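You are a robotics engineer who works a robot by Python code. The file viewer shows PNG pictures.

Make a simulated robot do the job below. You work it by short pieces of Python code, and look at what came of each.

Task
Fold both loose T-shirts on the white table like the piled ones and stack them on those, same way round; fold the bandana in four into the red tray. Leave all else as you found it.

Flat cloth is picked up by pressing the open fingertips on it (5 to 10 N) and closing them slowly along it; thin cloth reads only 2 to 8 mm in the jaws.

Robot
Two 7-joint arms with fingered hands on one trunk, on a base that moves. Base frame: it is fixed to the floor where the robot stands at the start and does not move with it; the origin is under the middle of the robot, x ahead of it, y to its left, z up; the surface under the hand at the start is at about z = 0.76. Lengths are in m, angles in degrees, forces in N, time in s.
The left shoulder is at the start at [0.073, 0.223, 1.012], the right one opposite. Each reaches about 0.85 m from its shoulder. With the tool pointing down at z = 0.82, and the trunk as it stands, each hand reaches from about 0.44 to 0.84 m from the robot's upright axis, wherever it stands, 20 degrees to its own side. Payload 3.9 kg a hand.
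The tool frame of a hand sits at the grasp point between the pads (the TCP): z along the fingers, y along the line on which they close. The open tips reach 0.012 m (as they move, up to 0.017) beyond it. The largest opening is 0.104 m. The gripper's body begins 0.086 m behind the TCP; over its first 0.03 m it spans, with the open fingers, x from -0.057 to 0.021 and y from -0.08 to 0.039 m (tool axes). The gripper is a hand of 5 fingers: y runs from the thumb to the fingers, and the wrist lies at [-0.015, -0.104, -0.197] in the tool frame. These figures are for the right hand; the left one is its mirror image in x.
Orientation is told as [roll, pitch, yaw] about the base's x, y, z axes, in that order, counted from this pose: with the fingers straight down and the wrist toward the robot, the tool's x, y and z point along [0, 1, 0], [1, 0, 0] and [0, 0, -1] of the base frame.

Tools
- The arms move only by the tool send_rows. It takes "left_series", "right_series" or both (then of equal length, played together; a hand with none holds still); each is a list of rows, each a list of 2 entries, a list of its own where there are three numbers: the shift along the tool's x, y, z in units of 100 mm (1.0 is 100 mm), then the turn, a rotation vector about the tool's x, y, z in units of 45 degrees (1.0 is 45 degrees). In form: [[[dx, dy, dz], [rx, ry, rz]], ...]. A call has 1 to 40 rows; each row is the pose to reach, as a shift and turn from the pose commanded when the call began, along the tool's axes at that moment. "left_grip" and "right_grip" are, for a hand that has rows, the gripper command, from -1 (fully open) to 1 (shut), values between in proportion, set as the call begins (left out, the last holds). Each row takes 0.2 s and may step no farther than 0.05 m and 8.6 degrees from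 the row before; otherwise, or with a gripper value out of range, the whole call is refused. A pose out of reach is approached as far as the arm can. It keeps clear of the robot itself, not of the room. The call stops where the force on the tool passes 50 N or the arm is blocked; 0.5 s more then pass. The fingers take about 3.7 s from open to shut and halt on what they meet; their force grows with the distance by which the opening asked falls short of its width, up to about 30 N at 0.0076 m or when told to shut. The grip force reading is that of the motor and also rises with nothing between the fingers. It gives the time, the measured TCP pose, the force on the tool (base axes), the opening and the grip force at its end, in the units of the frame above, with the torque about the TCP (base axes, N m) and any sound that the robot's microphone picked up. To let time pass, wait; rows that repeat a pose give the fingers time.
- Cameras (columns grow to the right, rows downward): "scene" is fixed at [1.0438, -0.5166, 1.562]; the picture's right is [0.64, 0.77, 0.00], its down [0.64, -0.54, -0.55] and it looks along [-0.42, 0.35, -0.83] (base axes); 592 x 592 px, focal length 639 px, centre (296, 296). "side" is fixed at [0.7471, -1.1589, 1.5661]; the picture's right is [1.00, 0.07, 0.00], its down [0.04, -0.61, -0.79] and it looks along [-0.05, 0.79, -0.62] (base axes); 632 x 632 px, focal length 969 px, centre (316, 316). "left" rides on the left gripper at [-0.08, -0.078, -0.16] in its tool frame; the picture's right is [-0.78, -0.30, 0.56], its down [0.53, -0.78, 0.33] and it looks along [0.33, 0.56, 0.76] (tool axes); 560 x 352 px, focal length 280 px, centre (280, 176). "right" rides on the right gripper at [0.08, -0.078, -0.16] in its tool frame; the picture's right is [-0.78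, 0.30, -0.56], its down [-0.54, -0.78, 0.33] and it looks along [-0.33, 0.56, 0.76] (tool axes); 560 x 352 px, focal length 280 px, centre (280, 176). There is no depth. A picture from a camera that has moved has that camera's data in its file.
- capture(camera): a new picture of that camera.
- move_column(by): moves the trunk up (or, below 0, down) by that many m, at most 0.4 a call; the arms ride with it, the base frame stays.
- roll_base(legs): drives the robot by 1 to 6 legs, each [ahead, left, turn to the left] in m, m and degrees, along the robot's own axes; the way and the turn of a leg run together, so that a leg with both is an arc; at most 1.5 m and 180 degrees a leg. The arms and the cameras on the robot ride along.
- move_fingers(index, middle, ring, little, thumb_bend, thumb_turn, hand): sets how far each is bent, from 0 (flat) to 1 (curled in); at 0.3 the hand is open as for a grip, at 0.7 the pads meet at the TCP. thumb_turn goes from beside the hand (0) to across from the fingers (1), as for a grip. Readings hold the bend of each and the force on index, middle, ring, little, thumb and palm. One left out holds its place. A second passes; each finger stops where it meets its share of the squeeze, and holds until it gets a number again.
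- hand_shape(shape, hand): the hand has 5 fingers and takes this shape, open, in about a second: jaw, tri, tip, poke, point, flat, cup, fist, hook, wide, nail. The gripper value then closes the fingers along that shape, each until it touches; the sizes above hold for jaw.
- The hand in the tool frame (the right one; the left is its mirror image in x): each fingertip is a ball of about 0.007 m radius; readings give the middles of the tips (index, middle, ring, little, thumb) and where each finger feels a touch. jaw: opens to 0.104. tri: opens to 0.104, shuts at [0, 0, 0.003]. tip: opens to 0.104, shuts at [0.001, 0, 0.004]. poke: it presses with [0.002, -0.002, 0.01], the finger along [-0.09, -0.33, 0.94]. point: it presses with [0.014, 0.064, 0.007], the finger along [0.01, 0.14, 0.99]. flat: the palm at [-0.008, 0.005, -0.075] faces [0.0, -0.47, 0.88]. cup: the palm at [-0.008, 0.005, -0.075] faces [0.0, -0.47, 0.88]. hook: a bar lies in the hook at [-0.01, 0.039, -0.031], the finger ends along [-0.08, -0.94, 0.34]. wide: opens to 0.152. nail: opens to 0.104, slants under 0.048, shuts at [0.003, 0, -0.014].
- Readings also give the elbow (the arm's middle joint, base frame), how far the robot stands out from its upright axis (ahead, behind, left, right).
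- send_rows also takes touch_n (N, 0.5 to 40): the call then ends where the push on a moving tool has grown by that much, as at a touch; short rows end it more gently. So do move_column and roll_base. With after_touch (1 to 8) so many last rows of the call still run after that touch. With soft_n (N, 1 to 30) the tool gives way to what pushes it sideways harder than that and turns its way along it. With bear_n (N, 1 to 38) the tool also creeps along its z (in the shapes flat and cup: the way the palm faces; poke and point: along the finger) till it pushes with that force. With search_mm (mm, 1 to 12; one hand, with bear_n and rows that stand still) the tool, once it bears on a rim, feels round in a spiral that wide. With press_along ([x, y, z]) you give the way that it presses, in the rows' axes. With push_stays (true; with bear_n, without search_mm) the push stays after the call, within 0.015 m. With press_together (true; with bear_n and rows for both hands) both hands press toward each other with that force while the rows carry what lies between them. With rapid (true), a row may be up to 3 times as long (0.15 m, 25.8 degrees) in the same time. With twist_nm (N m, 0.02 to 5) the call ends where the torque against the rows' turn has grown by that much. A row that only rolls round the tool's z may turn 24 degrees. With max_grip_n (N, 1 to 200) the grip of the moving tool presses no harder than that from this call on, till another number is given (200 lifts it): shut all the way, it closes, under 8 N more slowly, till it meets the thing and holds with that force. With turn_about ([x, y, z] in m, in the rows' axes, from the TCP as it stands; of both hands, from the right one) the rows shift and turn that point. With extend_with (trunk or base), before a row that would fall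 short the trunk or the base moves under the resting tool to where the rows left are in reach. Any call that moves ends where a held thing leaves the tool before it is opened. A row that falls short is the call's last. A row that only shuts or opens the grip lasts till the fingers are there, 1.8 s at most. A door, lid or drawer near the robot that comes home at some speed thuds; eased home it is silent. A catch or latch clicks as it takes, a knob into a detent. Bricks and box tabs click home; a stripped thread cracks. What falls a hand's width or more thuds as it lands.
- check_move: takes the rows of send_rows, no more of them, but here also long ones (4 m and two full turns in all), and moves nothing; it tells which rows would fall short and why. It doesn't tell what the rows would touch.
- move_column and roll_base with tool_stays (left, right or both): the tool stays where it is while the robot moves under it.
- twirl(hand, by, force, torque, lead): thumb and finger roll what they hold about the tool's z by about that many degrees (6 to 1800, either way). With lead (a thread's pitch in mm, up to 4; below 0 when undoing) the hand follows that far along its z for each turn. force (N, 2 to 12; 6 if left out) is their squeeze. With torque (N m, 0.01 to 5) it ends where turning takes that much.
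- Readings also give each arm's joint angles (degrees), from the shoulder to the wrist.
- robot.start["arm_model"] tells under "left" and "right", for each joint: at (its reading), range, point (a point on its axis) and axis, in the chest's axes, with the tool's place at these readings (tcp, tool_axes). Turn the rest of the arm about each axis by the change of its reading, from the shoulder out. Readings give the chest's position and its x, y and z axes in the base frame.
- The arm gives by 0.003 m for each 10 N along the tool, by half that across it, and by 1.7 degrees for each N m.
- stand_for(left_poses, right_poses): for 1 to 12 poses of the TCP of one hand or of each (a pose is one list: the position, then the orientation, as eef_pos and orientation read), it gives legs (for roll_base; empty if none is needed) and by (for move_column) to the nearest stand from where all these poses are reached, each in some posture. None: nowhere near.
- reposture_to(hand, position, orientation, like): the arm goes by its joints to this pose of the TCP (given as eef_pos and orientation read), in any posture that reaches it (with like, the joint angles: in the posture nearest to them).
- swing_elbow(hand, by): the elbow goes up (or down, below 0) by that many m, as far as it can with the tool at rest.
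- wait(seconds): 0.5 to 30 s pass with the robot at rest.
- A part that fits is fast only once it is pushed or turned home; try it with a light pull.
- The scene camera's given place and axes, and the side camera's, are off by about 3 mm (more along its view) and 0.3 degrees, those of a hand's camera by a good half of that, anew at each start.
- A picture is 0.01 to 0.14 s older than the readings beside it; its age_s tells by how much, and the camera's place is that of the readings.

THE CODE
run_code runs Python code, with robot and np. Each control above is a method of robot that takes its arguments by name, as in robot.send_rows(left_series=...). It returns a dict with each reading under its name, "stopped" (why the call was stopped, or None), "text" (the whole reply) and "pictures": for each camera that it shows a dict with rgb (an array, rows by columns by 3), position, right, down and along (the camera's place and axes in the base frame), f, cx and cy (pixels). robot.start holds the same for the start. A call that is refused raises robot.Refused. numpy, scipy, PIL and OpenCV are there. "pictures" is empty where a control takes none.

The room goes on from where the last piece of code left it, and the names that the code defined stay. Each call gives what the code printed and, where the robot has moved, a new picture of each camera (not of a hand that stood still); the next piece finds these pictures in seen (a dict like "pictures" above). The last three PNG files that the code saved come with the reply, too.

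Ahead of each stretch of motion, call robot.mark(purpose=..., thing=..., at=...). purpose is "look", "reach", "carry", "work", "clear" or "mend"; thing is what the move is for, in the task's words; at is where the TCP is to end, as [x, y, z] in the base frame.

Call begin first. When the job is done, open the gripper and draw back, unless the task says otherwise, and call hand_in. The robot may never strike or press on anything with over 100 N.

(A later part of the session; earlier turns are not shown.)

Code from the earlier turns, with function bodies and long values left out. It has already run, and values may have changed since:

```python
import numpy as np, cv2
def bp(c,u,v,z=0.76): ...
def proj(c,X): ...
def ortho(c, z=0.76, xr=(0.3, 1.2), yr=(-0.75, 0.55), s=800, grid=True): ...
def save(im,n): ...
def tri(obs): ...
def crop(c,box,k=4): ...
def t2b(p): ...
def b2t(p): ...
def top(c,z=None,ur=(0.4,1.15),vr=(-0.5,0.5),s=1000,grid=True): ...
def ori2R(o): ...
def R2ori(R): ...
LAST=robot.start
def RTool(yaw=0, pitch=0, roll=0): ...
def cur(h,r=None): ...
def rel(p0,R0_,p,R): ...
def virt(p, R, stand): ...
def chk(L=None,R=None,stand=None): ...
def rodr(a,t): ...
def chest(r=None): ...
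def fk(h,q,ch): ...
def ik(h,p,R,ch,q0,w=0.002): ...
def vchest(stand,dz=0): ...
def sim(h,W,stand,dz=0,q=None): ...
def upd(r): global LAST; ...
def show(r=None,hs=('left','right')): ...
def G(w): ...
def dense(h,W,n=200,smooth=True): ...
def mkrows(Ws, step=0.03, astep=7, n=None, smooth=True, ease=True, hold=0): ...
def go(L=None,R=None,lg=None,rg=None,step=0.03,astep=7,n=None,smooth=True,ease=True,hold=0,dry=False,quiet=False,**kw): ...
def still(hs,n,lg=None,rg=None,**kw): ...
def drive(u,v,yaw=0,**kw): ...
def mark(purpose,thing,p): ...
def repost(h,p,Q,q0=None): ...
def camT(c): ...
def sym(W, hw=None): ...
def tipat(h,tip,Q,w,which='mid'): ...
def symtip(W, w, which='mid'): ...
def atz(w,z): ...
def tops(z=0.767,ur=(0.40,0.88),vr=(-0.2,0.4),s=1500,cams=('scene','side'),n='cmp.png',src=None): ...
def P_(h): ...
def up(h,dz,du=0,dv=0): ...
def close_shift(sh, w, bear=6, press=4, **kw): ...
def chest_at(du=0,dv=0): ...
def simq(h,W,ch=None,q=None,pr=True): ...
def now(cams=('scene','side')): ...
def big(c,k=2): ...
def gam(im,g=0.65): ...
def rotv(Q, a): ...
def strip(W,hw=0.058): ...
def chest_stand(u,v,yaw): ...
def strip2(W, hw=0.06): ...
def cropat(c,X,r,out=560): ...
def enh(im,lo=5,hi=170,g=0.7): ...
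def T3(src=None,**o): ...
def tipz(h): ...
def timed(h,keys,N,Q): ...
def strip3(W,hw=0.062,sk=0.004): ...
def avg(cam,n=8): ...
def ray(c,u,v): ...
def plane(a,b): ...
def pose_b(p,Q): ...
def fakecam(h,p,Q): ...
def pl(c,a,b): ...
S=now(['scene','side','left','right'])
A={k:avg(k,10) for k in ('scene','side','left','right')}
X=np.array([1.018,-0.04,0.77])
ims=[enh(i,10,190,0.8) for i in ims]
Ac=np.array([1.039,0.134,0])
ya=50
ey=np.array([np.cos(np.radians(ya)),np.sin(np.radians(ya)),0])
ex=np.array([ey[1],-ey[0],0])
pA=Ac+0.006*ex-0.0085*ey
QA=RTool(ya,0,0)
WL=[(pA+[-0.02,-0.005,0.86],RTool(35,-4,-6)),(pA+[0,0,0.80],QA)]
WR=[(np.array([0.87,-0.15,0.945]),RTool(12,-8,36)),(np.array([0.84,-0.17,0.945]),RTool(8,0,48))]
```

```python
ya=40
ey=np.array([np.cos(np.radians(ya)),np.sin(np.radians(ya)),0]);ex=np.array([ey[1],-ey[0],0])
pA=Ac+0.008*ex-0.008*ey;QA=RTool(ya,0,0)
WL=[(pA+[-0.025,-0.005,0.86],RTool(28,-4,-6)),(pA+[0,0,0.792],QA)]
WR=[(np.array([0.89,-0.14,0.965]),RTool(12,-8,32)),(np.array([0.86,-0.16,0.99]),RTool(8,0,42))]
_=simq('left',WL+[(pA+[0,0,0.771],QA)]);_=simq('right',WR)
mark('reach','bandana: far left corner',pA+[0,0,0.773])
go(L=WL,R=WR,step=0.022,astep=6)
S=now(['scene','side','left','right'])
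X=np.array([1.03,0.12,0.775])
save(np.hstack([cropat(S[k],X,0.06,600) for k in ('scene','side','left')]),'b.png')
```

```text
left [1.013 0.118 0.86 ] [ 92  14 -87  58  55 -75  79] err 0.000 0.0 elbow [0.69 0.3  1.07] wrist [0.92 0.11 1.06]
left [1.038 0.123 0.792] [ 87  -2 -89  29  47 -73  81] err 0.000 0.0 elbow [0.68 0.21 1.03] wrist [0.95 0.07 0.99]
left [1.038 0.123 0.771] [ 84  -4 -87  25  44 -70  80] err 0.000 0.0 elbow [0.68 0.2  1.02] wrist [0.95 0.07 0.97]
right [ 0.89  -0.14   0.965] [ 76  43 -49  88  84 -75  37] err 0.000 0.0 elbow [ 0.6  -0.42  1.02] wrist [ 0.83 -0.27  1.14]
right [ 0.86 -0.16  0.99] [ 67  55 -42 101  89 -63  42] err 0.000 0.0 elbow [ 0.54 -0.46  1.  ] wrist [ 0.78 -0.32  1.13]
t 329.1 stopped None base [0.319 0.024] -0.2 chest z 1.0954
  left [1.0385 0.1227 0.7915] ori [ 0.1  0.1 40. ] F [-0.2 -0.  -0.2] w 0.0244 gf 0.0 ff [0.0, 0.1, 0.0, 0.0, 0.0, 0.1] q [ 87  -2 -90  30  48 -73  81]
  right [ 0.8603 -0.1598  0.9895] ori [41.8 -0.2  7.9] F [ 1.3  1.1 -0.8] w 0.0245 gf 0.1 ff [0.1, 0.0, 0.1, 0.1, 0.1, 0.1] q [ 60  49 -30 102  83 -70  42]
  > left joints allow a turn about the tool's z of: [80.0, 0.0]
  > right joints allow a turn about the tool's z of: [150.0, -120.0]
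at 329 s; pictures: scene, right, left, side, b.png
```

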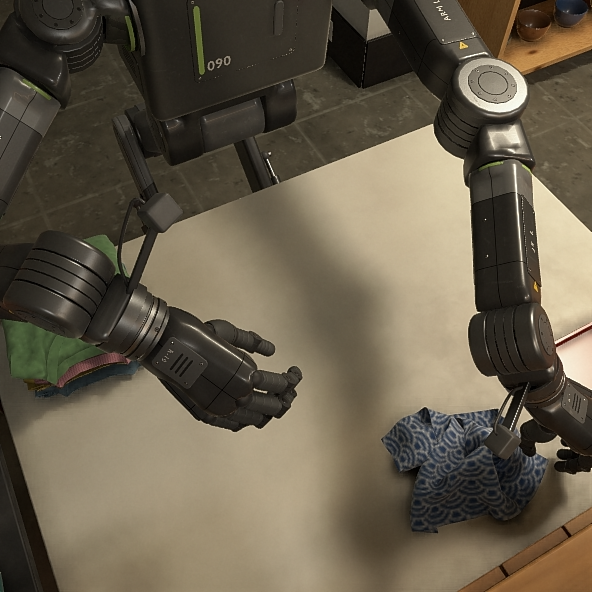

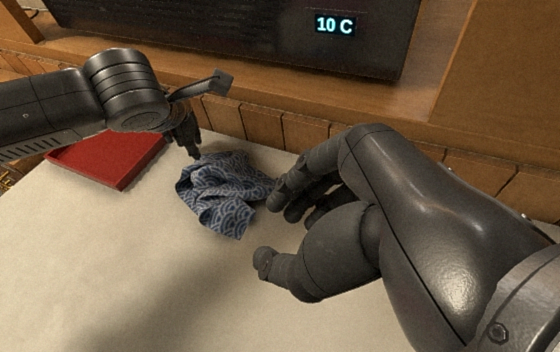

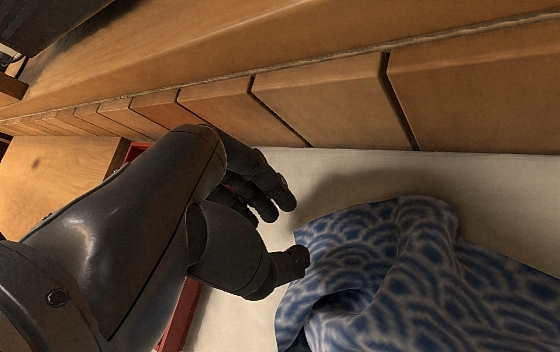

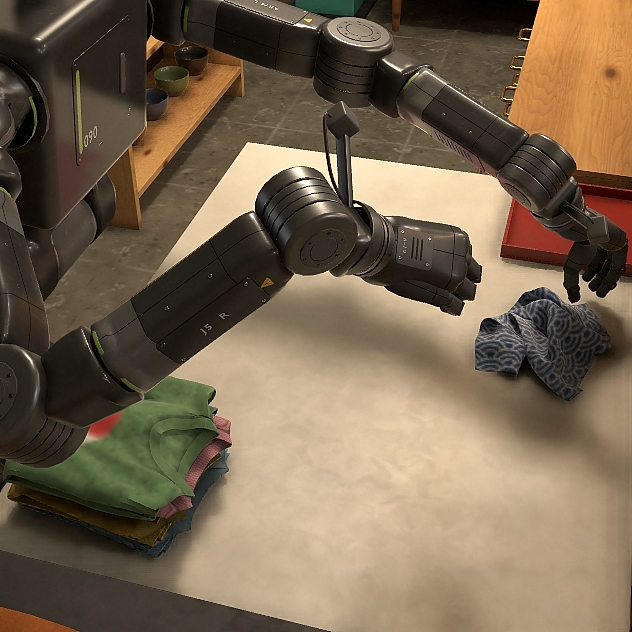

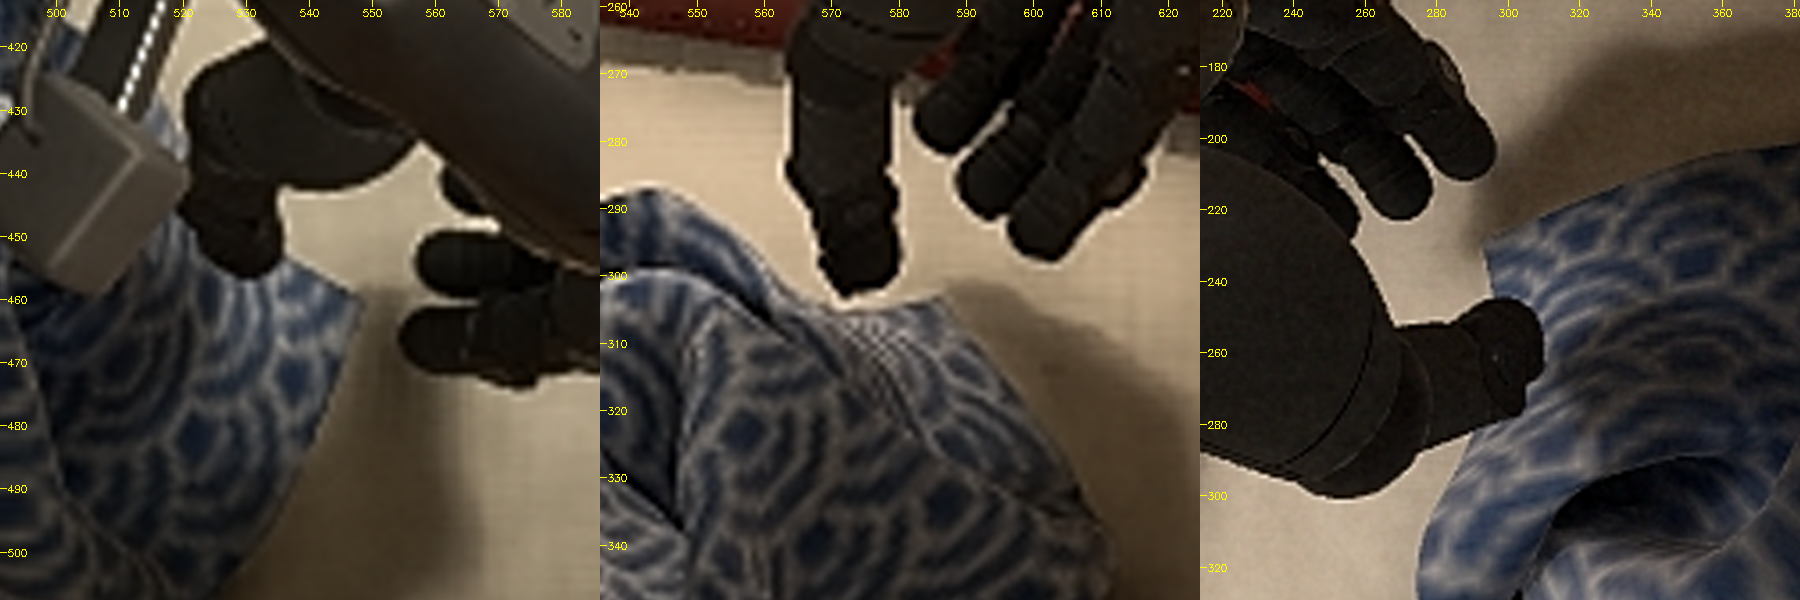

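```python
T3(S,left=(293,229),scene=(549,460.5),side=(586,303))
p,Q=cur('left')
for z in (0.765,0.768):
  for uv in ((293,229),(310,221),(296,244),(292,287)):
    X=bp(camT(S['left']),*uv,z);print(z,uv,np.round(X,4),'tool',np.round(Q.inv().apply(t2b(X)-p),4))
print(LAST['left_fingertips'])
```

```text
[1.038 0.133 0.769] [[-2.2, 2.7], [0.2, 2.2], [0.2, -0.3]]
0.765 (293, 229) [1.0408 0.1341 0.765 ] tool [0.0072 0.0091 0.0265]
0.765 (310, 221) [1.0497 0.1211 0.765 ] tool [-0.0085  0.0076  0.0265]
0.765 (296, 244) [1.0305 0.1279 0.765 ] tool [ 0.0091 -0.0028  0.0265]
0.765 (292, 287) [1.0005 0.1219 0.765 ] tool [ 0.0238 -0.0297  0.0266]
0.768 (293, 229) [1.0406 0.1321 0.768 ] tool [0.0058 0.0077 0.0235]
0.768 (310, 221) [1.0494 0.1193 0.768 ] tool [-0.0097  0.0062  0.0235]
0.768 (296, 244) [1.0305 0.126  0.768 ] tool [ 0.0077 -0.004   0.0235]
0.768 (292, 287) [1.0009 0.1201 0.768 ] tool [ 0.0221 -0.0304  0.0236]
[[-0.0062, 0.0186, 0.0043], [0.0113, 0.019, 0.0037], [0.0271, 0.0197, -0.0001], [0.043, 0.0224, -0.0128], [0.0002, -0.0199, 0.0034]]
at 329 s; pictures: none, as the robot has not moved
```

```python
mark('reach','bandana: far left corner',pA+[0,0,0.773])
go(L=[(pA+0.003*ex+[0,0,0.776],QA)],n=3,quiet=True)
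close_shift({'left':[0,0,0]},0.025,bear=5,press=3,max_grip_n=14)
S=now(['scene','side','left','right'])
X=P_('left')
save(np.hstack([gam(cropat(S[k],X,0.05,600)) for k in ('scene','side','left')]),'b.png')
```

```text
pressed [([1.0405, 0.1199, 0.7719], 3.3)]
t 334.2 stopped None base [0.319 0.024] -0.2 chest z 1.0955
  left [1.0409 0.1189 0.7723] ori [ 0.  -0.1 39.8] F [-0.5 -0.4  5.8] w 0.0 gf 13.7 ff [0.0, 0.0, 0.0, 0.0, 0.1, 0.0] q [ 85  -5 -90  23  48 -69  79]
  > left joints allow a turn about the tool's z of: [80.0, 0.0]
at 334 s; pictures: scene, left, side, b.png
```

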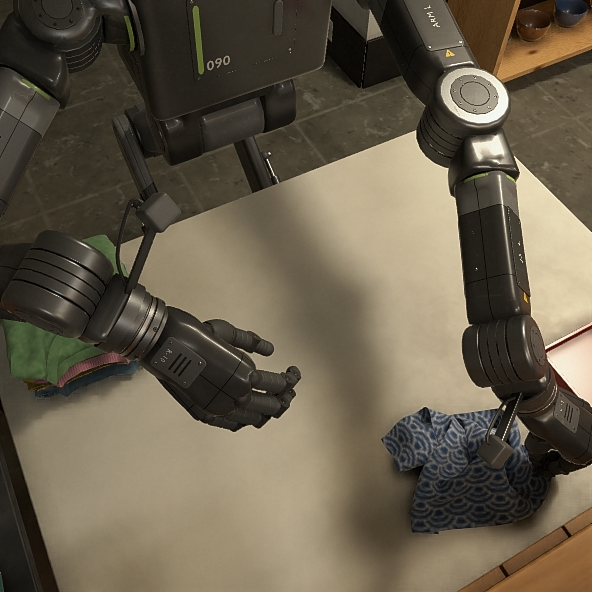

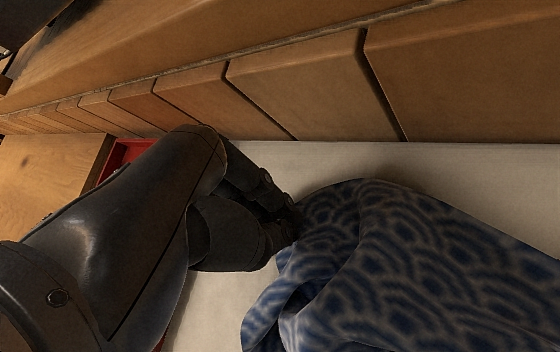

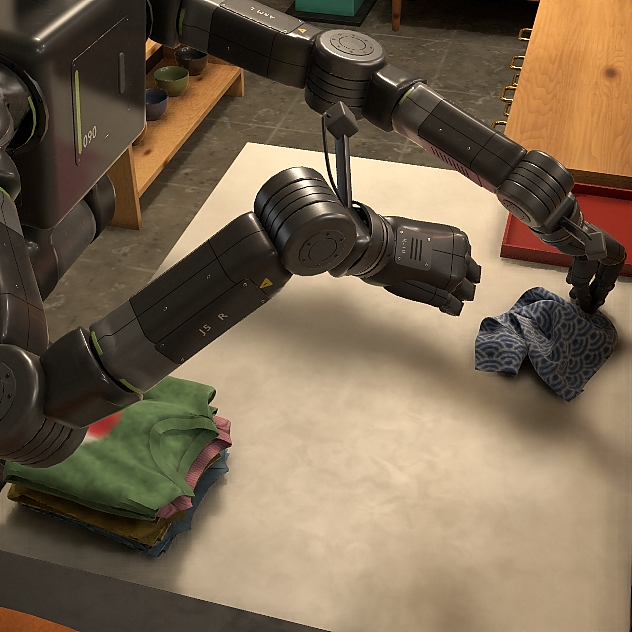

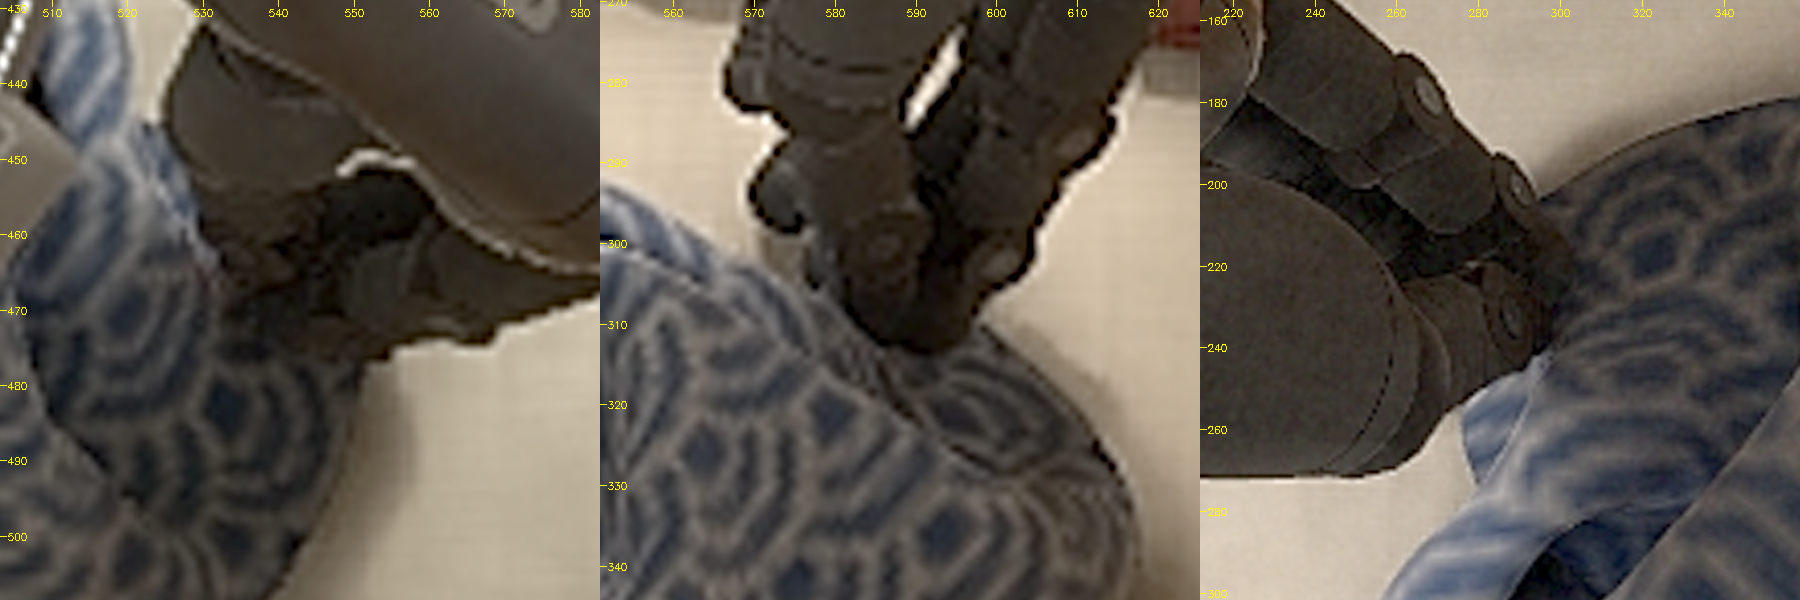

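```python
mark('carry','bandana: lift by its corner',[1.02,0.12,0.82])
go(L=[(np.array([1.034,0.119,0.805]),QA)],step=0.012)
S=now(['scene','side','left','right'])
X=P_('left')
save(np.hstack([gam(cropat(S[k],X-[0,0,0.01],0.06,600)) for k in ('scene','side','left')]),'b.png')
```

```text
t 335.7 stopped None base [0.319 0.024] -0.2 chest z 1.0954
  left [1.0326 0.1203 0.8037] ori [ 0.1  0.1 40. ] F [-0.4 -0.3 -0.1] w 0.0 gf 2.4 ff [0.0, 0.0, 0.0, 0.0, 0.0, 0.1] q [ 88   0 -89  36  47 -76  82]
  > left joints allow a turn about the tool's z of: [90.0, -10.0]
at 336 s; pictures: scene, left, side, b.png
```

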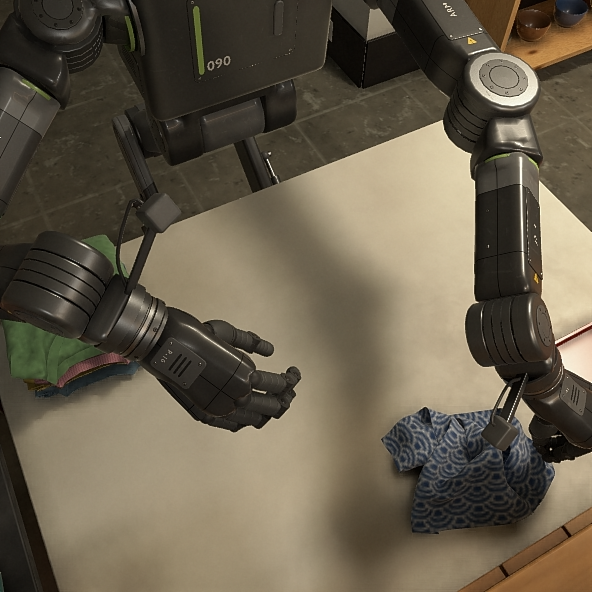

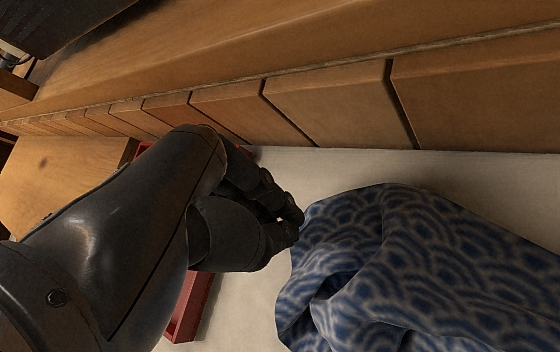

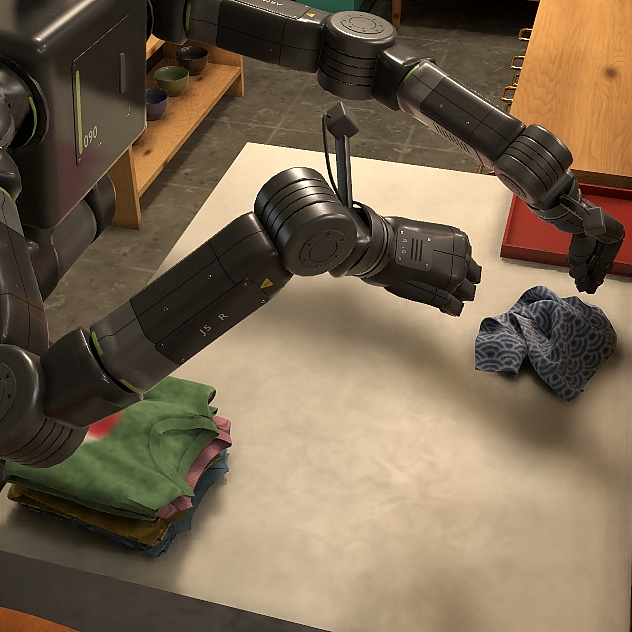

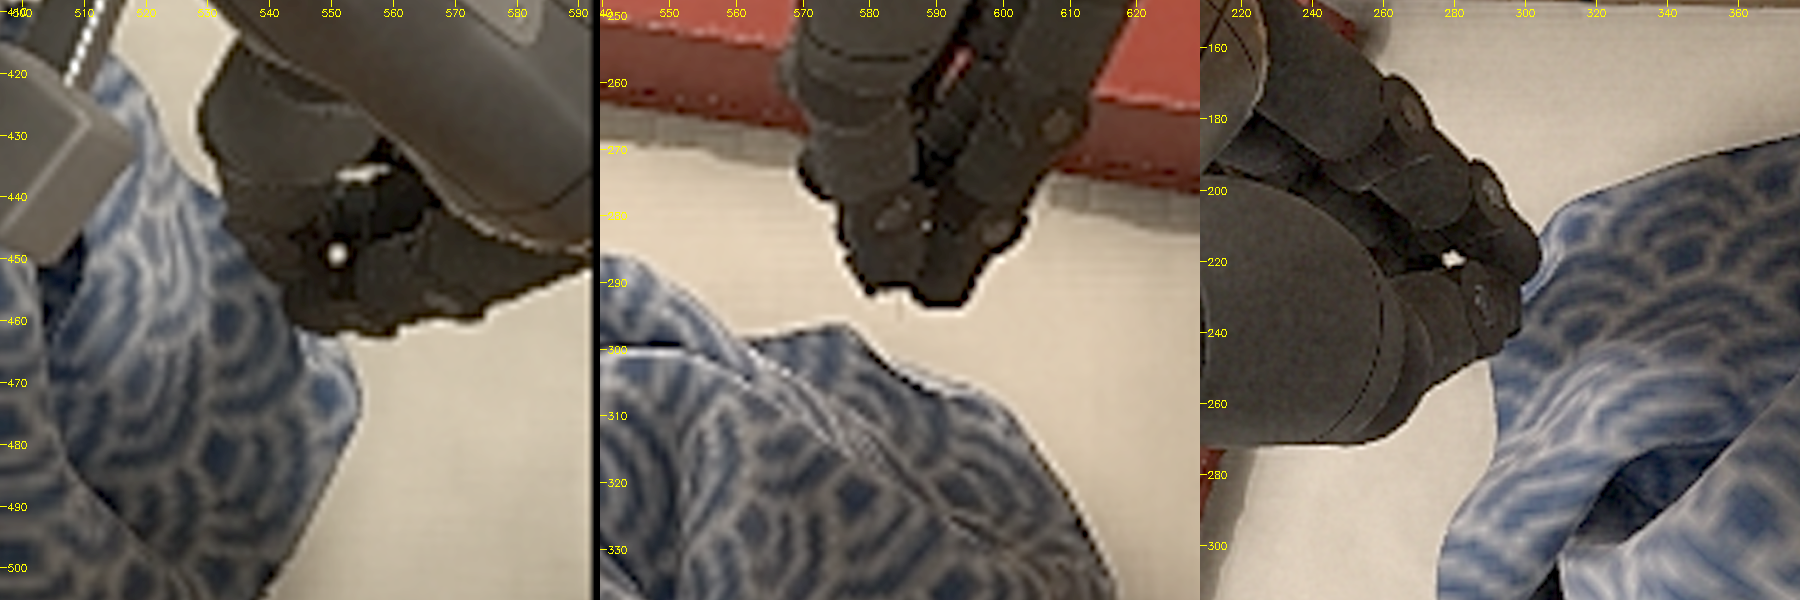

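```python
A={k:avg(k,8) for k in ('scene','side','left','right')}
X=np.array([1.02,0.09,0.772])
ims=[cropat(A[k],X,0.085,700) for k in ('scene','side','left','right')]
ims=[enh(i,5,200,0.75) for i in ims]
save(np.vstack([np.hstack(ims[:2]),np.hstack(ims[2:])]),'a.png')
save(np.hstack([gam(top(A[k],0.768,(0.88,1.12),(-0.10,0.18),2600)) for k in ('scene','left')]),'cmp.png')
```

```text
at 336 s; pictures: a.png, cmp.png
```

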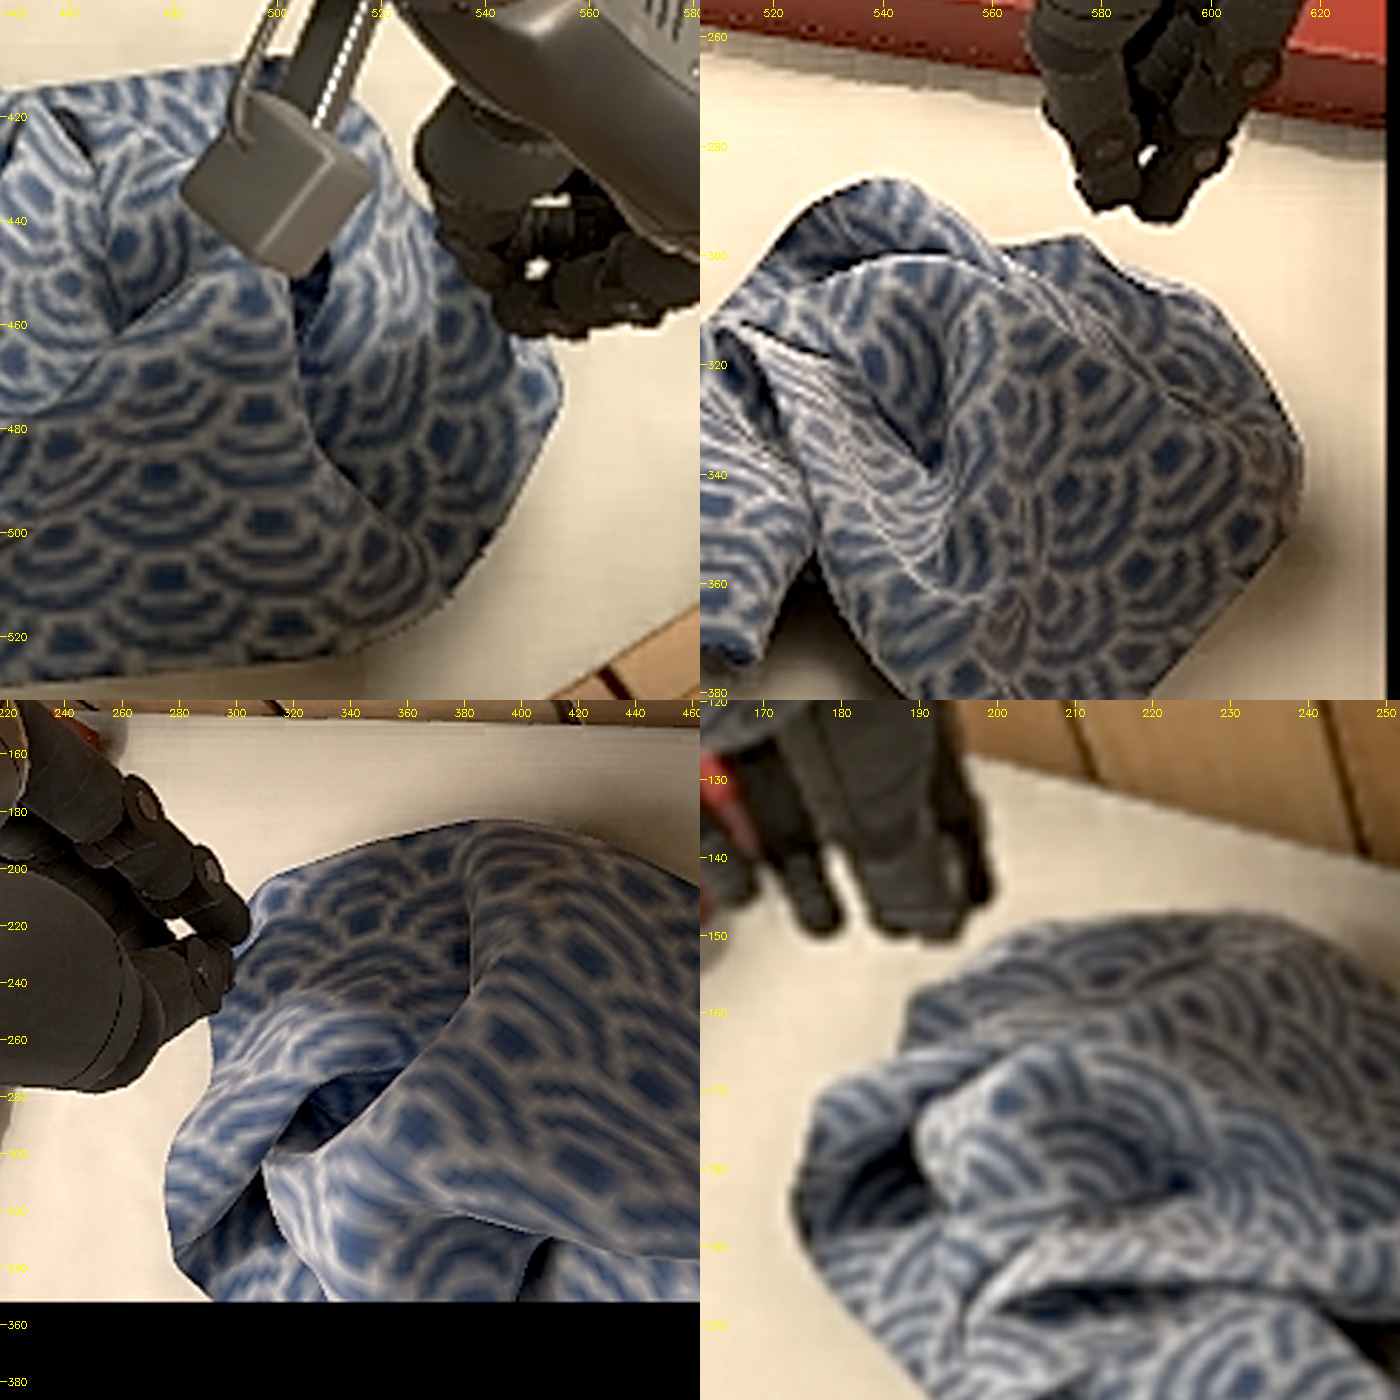

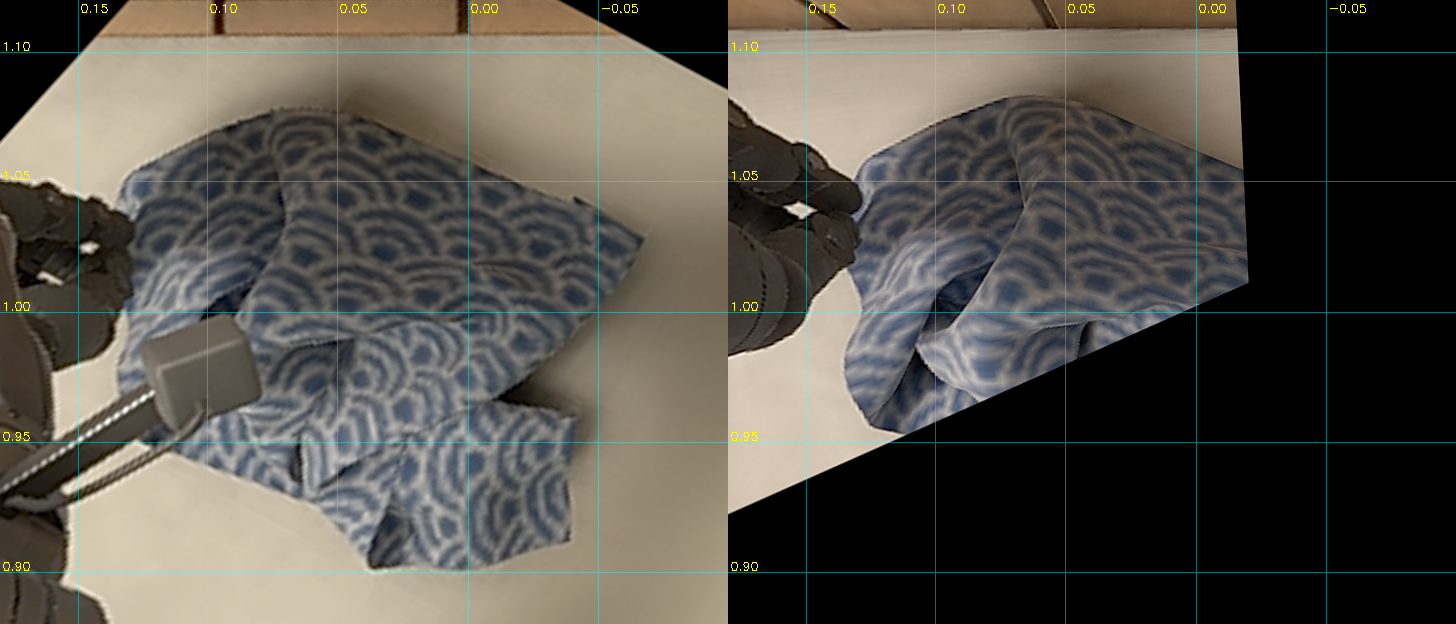

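```python
QL1=RTool(85,0,-6)
WR=[(np.array([0.900,-0.04,0.90]),RTool(58,0,12)),(np.array([0.918,0.022,0.835]),QL1)]
WL=[(np.array([0.99,0.19,0.90]),RTool(12,0,-20)),(np.array([0.90,0.29,0.96]),RTool(-8,0,-45))]
_=simq('left',WL);_=simq('right',WR+[(np.array([0.918,0.022,0.782]),QL1),(np.array([0.88,0.03,1.13]),RTool(70,10,5))])
mark('mend','bandana: pleat on its near edge',[0.918,0.022,0.783])
go(L=WL,R=WR,lg=G(0.045),rg=G(0.036),step=0.025,astep=7)
S=now(['scene','side','left','right'])
X=np.array([0.925,0.02,0.79])
ims=[gam(cropat(S[k],X,0.07,700),0.8) for k in ('scene','side','left','right')]
save(np.vstack([np.hstack(ims[:2]),np.hstack(ims[2:])]),'a.png')
```

```text
left [0.99 0.19 0.9 ] [ 87  38 -76  80  60 -60  64] err 0.000 0.0 elbow [0.63 0.43 1.05] wrist [0.87 0.25 1.08]
left [0.9  0.29 0.96] [ 66  58 -44  82 105 -61  19] err 0.000 0.0 elbow [0.53 0.51 1.01] wrist [0.82 0.45 1.09]
right [ 0.9  -0.04  0.9 ] [ 77  24 -54  72  85 -77 -15] err 0.000 0.0 elbow [ 0.65 -0.32  1.  ] wrist [ 0.89 -0.16  1.09]
right [0.918 0.022 0.835] [ 77  14 -63  63  84 -69 -48] err 0.000 0.0 elbow [ 0.67 -0.27  0.99] wrist [ 0.9  -0.08  1.03]
right [0.918 0.022 0.782] [ 73  13 -65  60  85 -64 -52] err 0.000 0.0 elbow [ 0.66 -0.26  0.97] wrist [ 0.9  -0.08  0.98]
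right [0.88 0.03 1.13] [105  17 -60  65 103 -79 -17] err 0.000 0.0 elbow [ 0.67 -0.28  1.14] wrist [ 0.86 -0.11  1.3 ]
t 340.8 stopped None base [0.319 0.024] -0.2 chest z 1.0953
  left [0.8994 0.2899 0.9595] ori [-44.9  -0.1  -7.8] F [-0.1 -0.1 -0.2] w 0.0449 gf 0.1 ff [0.0, 0.0, 0.1, 0.1, 0.0, 0.1] q [ 76  62 -61  84 113 -54  18]
  right [0.9178 0.0237 0.8354] ori [-5.7  0.1 84.9] F [0.5 0.4 0. ] w 0.0347 gf 0.0 ff [0.1, 0.0, 0.0, 0.0, 0.1, 0.0] q [ 73  12 -54  63  78 -74 -48]
  > left joints allow a turn about the tool's z of: [80.0, -130.0]
  > right joints allow a turn about the tool's z of: [170.0, -40.0]
at 341 s; pictures: scene, right, left, side, a.png
```

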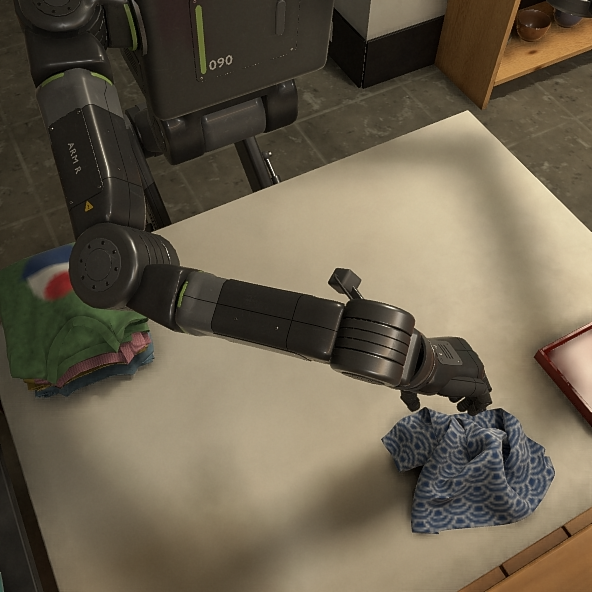

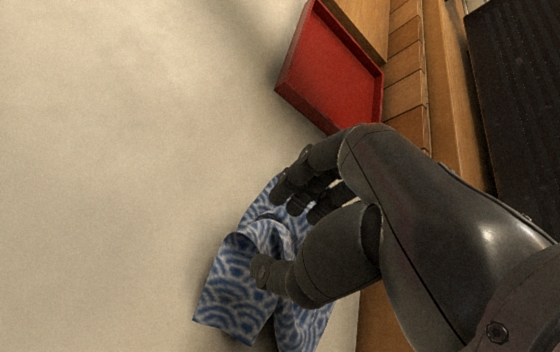

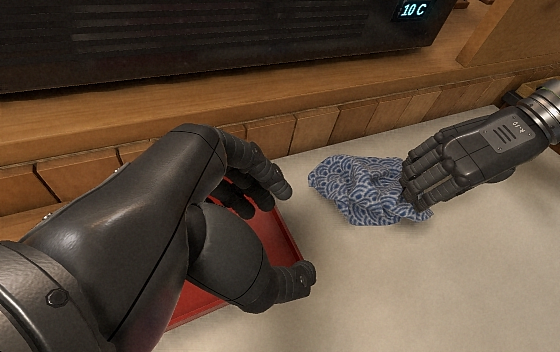

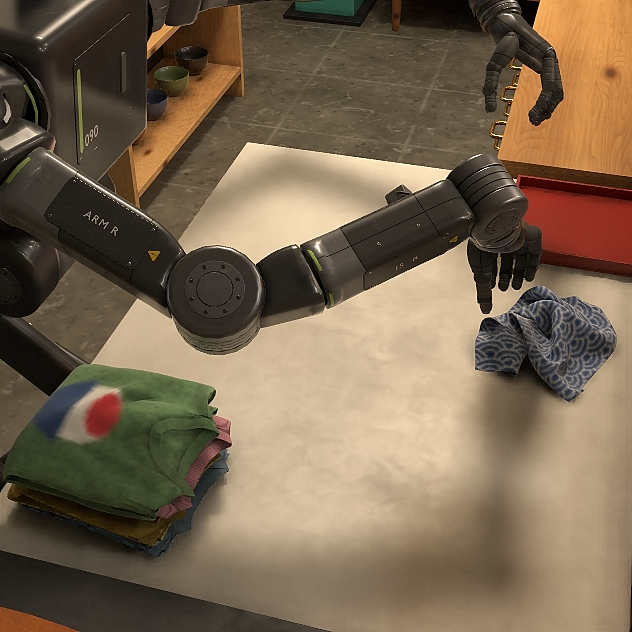

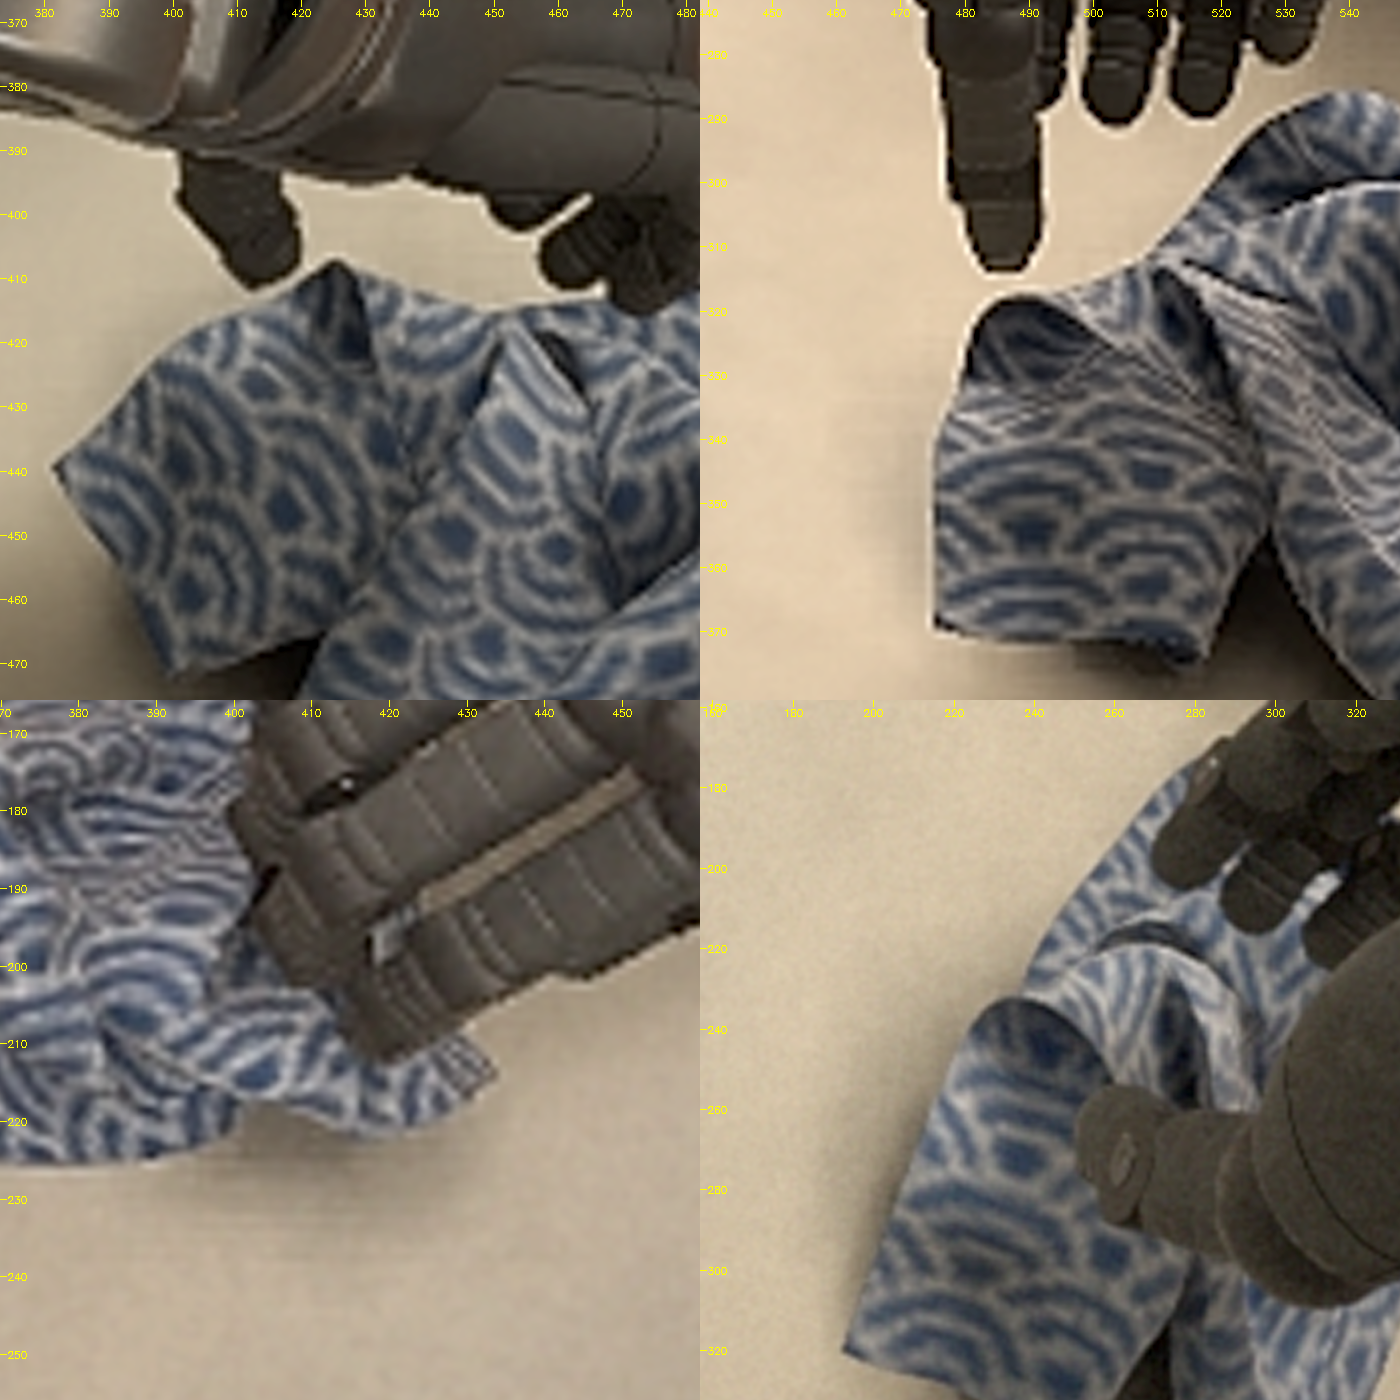

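```python
T3(S,right=(233,233),side=(487,318),scene=(425,407))
T3(S,right=(258,251),side=(502,326),scene=(432,425))
T3(S,right=(221,247),side=(480,332),scene=(418,414))
T3(S,right=(193,320),side=(475,369),scene=(381,439))
T3(S,right=(255,221),side=(509,312),scene=(451,416))
T3(S,left=(402,217),side=(509,312),scene=(451,416))
print(LAST['right_fingertips'])
```

```text
[0.912 0.024 0.797] [[3.4, -0.8], [-3.2, 0.1], [0.4, 1.8]]
[0.935 0.019 0.795] [[-1.0, -0.2], [-0.5, -1.3], [0.1, 1.6]]
[0.91  0.015 0.782] [[0.2, -2.2], [0.2, -0.8], [-1.3, 1.4]]
[ 0.913 -0.04   0.767] [[-3.0, -0.1], [0.4, -1.7], [0.0, 1.8]]
[0.935 0.049 0.79 ] [[7.7, -2.9], [-5.0, 2.3], [-0.3, 1.9]]
[0.933 0.05  0.791] [[-4.1, -5.0], [-6.6, 0.4], [-0.4, -0.6]]
[[0.0058, 0.0249, 0.0037], [-0.0111, 0.0245, 0.0033], [-0.0275, 0.0249, -0.0003], [-0.0435, 0.028, -0.0118], [0.0002, -0.0256, 0.0032]]
at 341 s; pictures: none, as the robot has not moved
```

```python
mark('reach','bandana: pleat on its near edge',[0.920,0.019,0.778])
go(R=[(np.array([0.920,0.019,0.778]),QL1)],rg=G(0.030),step=0.014,quiet=True)
still(['right'],2,rg=1,max_grip_n=16)
S=now(['scene','side','left','right'])
X=np.array([0.925,0.02,0.785])
ims=[gam(cropat(S[k],X,0.06,600),0.75) for k in ('scene','side','right')]
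save(np.hstack(ims),'a.png')
```

```text
t 344.4 stopped None base [0.319 0.024] -0.2 chest z 1.0961
  right [0.9202 0.0192 0.7783] ori [-5.9 -0.3 84.9] F [0.7 0.4 0.5] w 0.0 gf 16.4 ff [0.0, 0.0, 0.1, 0.1, 0.1, 0.0] q [ 69  12 -56  59  78 -69 -54]
  > right joints allow a turn about the tool's z of: [160.0, -30.0]
at 344 s; pictures: scene, right, side, a.png
```

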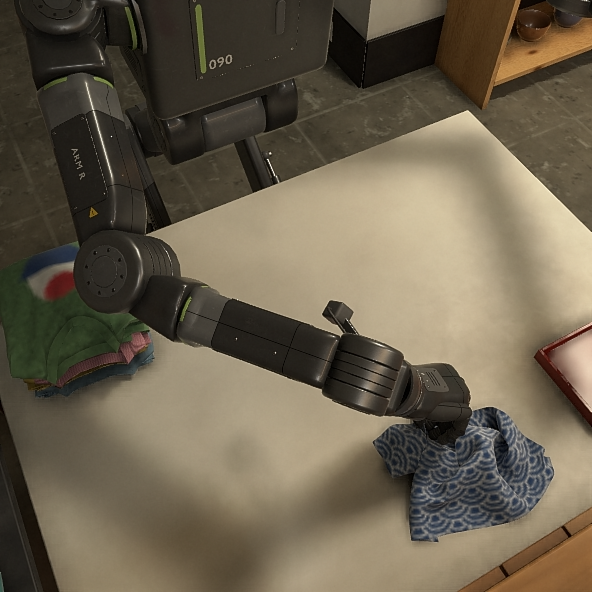

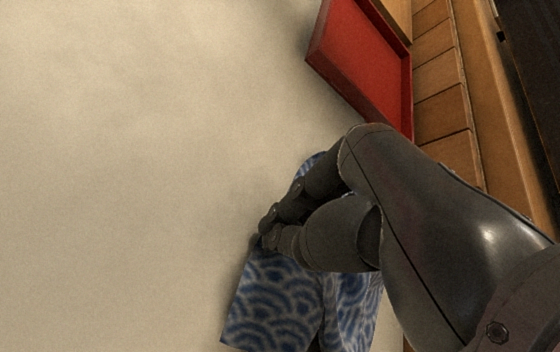

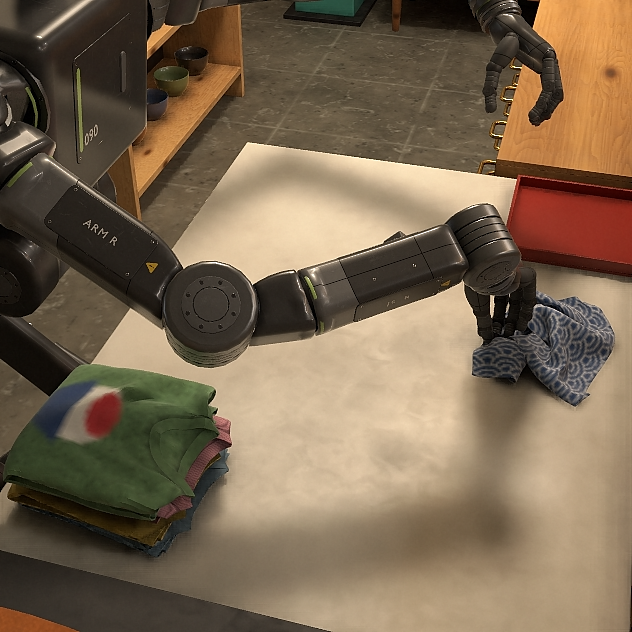

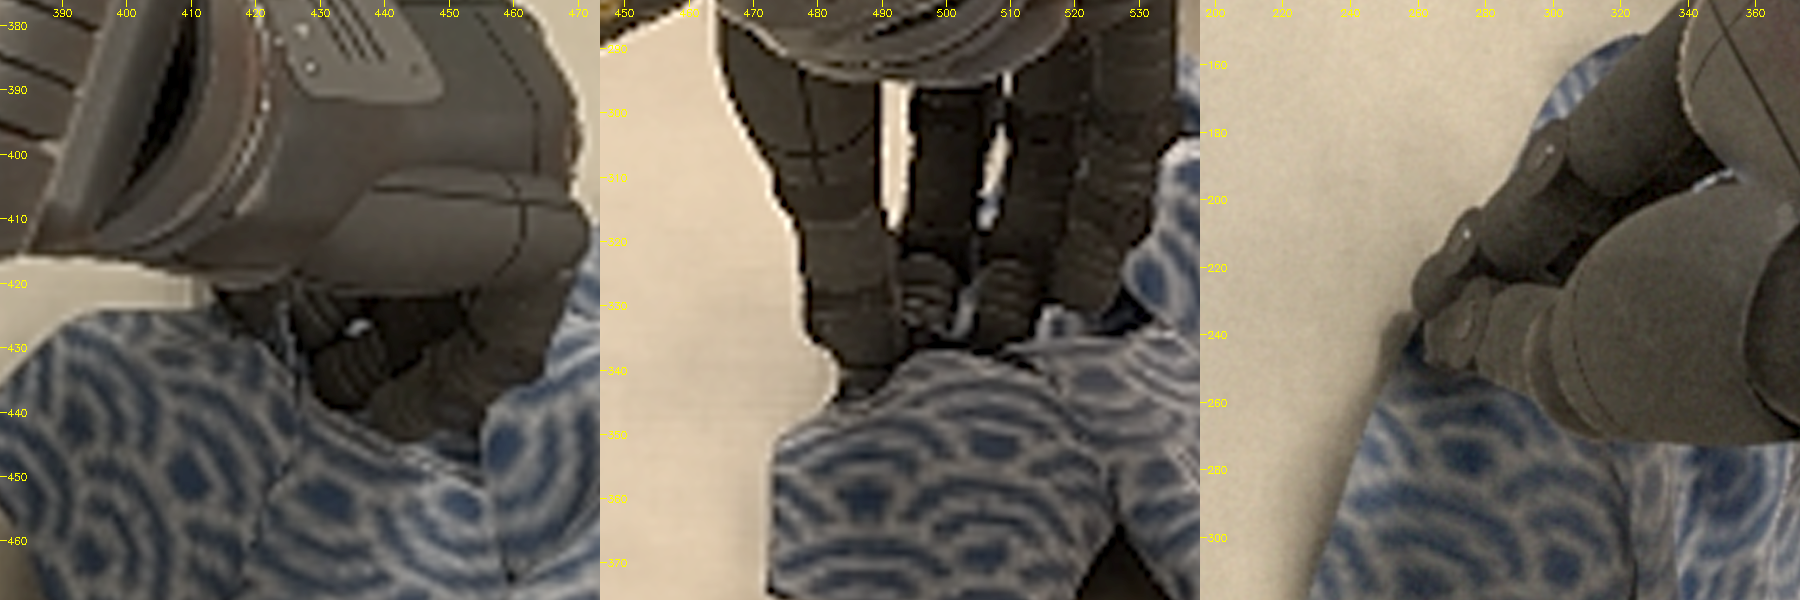

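```python
mark('carry','bandana: lift by its edge',[0.918,0.019,0.815])
go(R=[(np.array([0.919,0.019,0.815]),QL1)],step=0.013)
S=now(['scene','side','left','right'])
X=np.array([0.93,0.02,0.795])
ims=[gam(cropat(S[k],X,0.08,700),0.8) for k in ('scene','side','left','right')]
save(np.vstack([np.hstack(ims[:2]),np.hstack(ims[2:])]),'a.png');print(LAST['right_fingertips'])
```

```text
t 345.7 stopped None base [0.319 0.024] -0.2 chest z 1.0961
  right [0.9188 0.019  0.8149] ori [-6.2  0.  84.9] F [ 0.6  0.1 -0.4] w 0.0 gf 15.9 ff [0.1, 0.1, 0.0, 0.1, 0.0, 0.0] q [ 71  13 -55  63  78 -72 -50]
  > right joints allow a turn about the tool's z of: [170.0, -40.0]
[[0.0051, -0.0013, 0.0032], [-0.0108, 0.002, 0.0054], [-0.0272, -0.0005, 0.0005], [-0.0429, 0.0015, -0.012], [-0.0026, -0.005, 0.0038]]
at 346 s; pictures: scene, right, side, a.png
```

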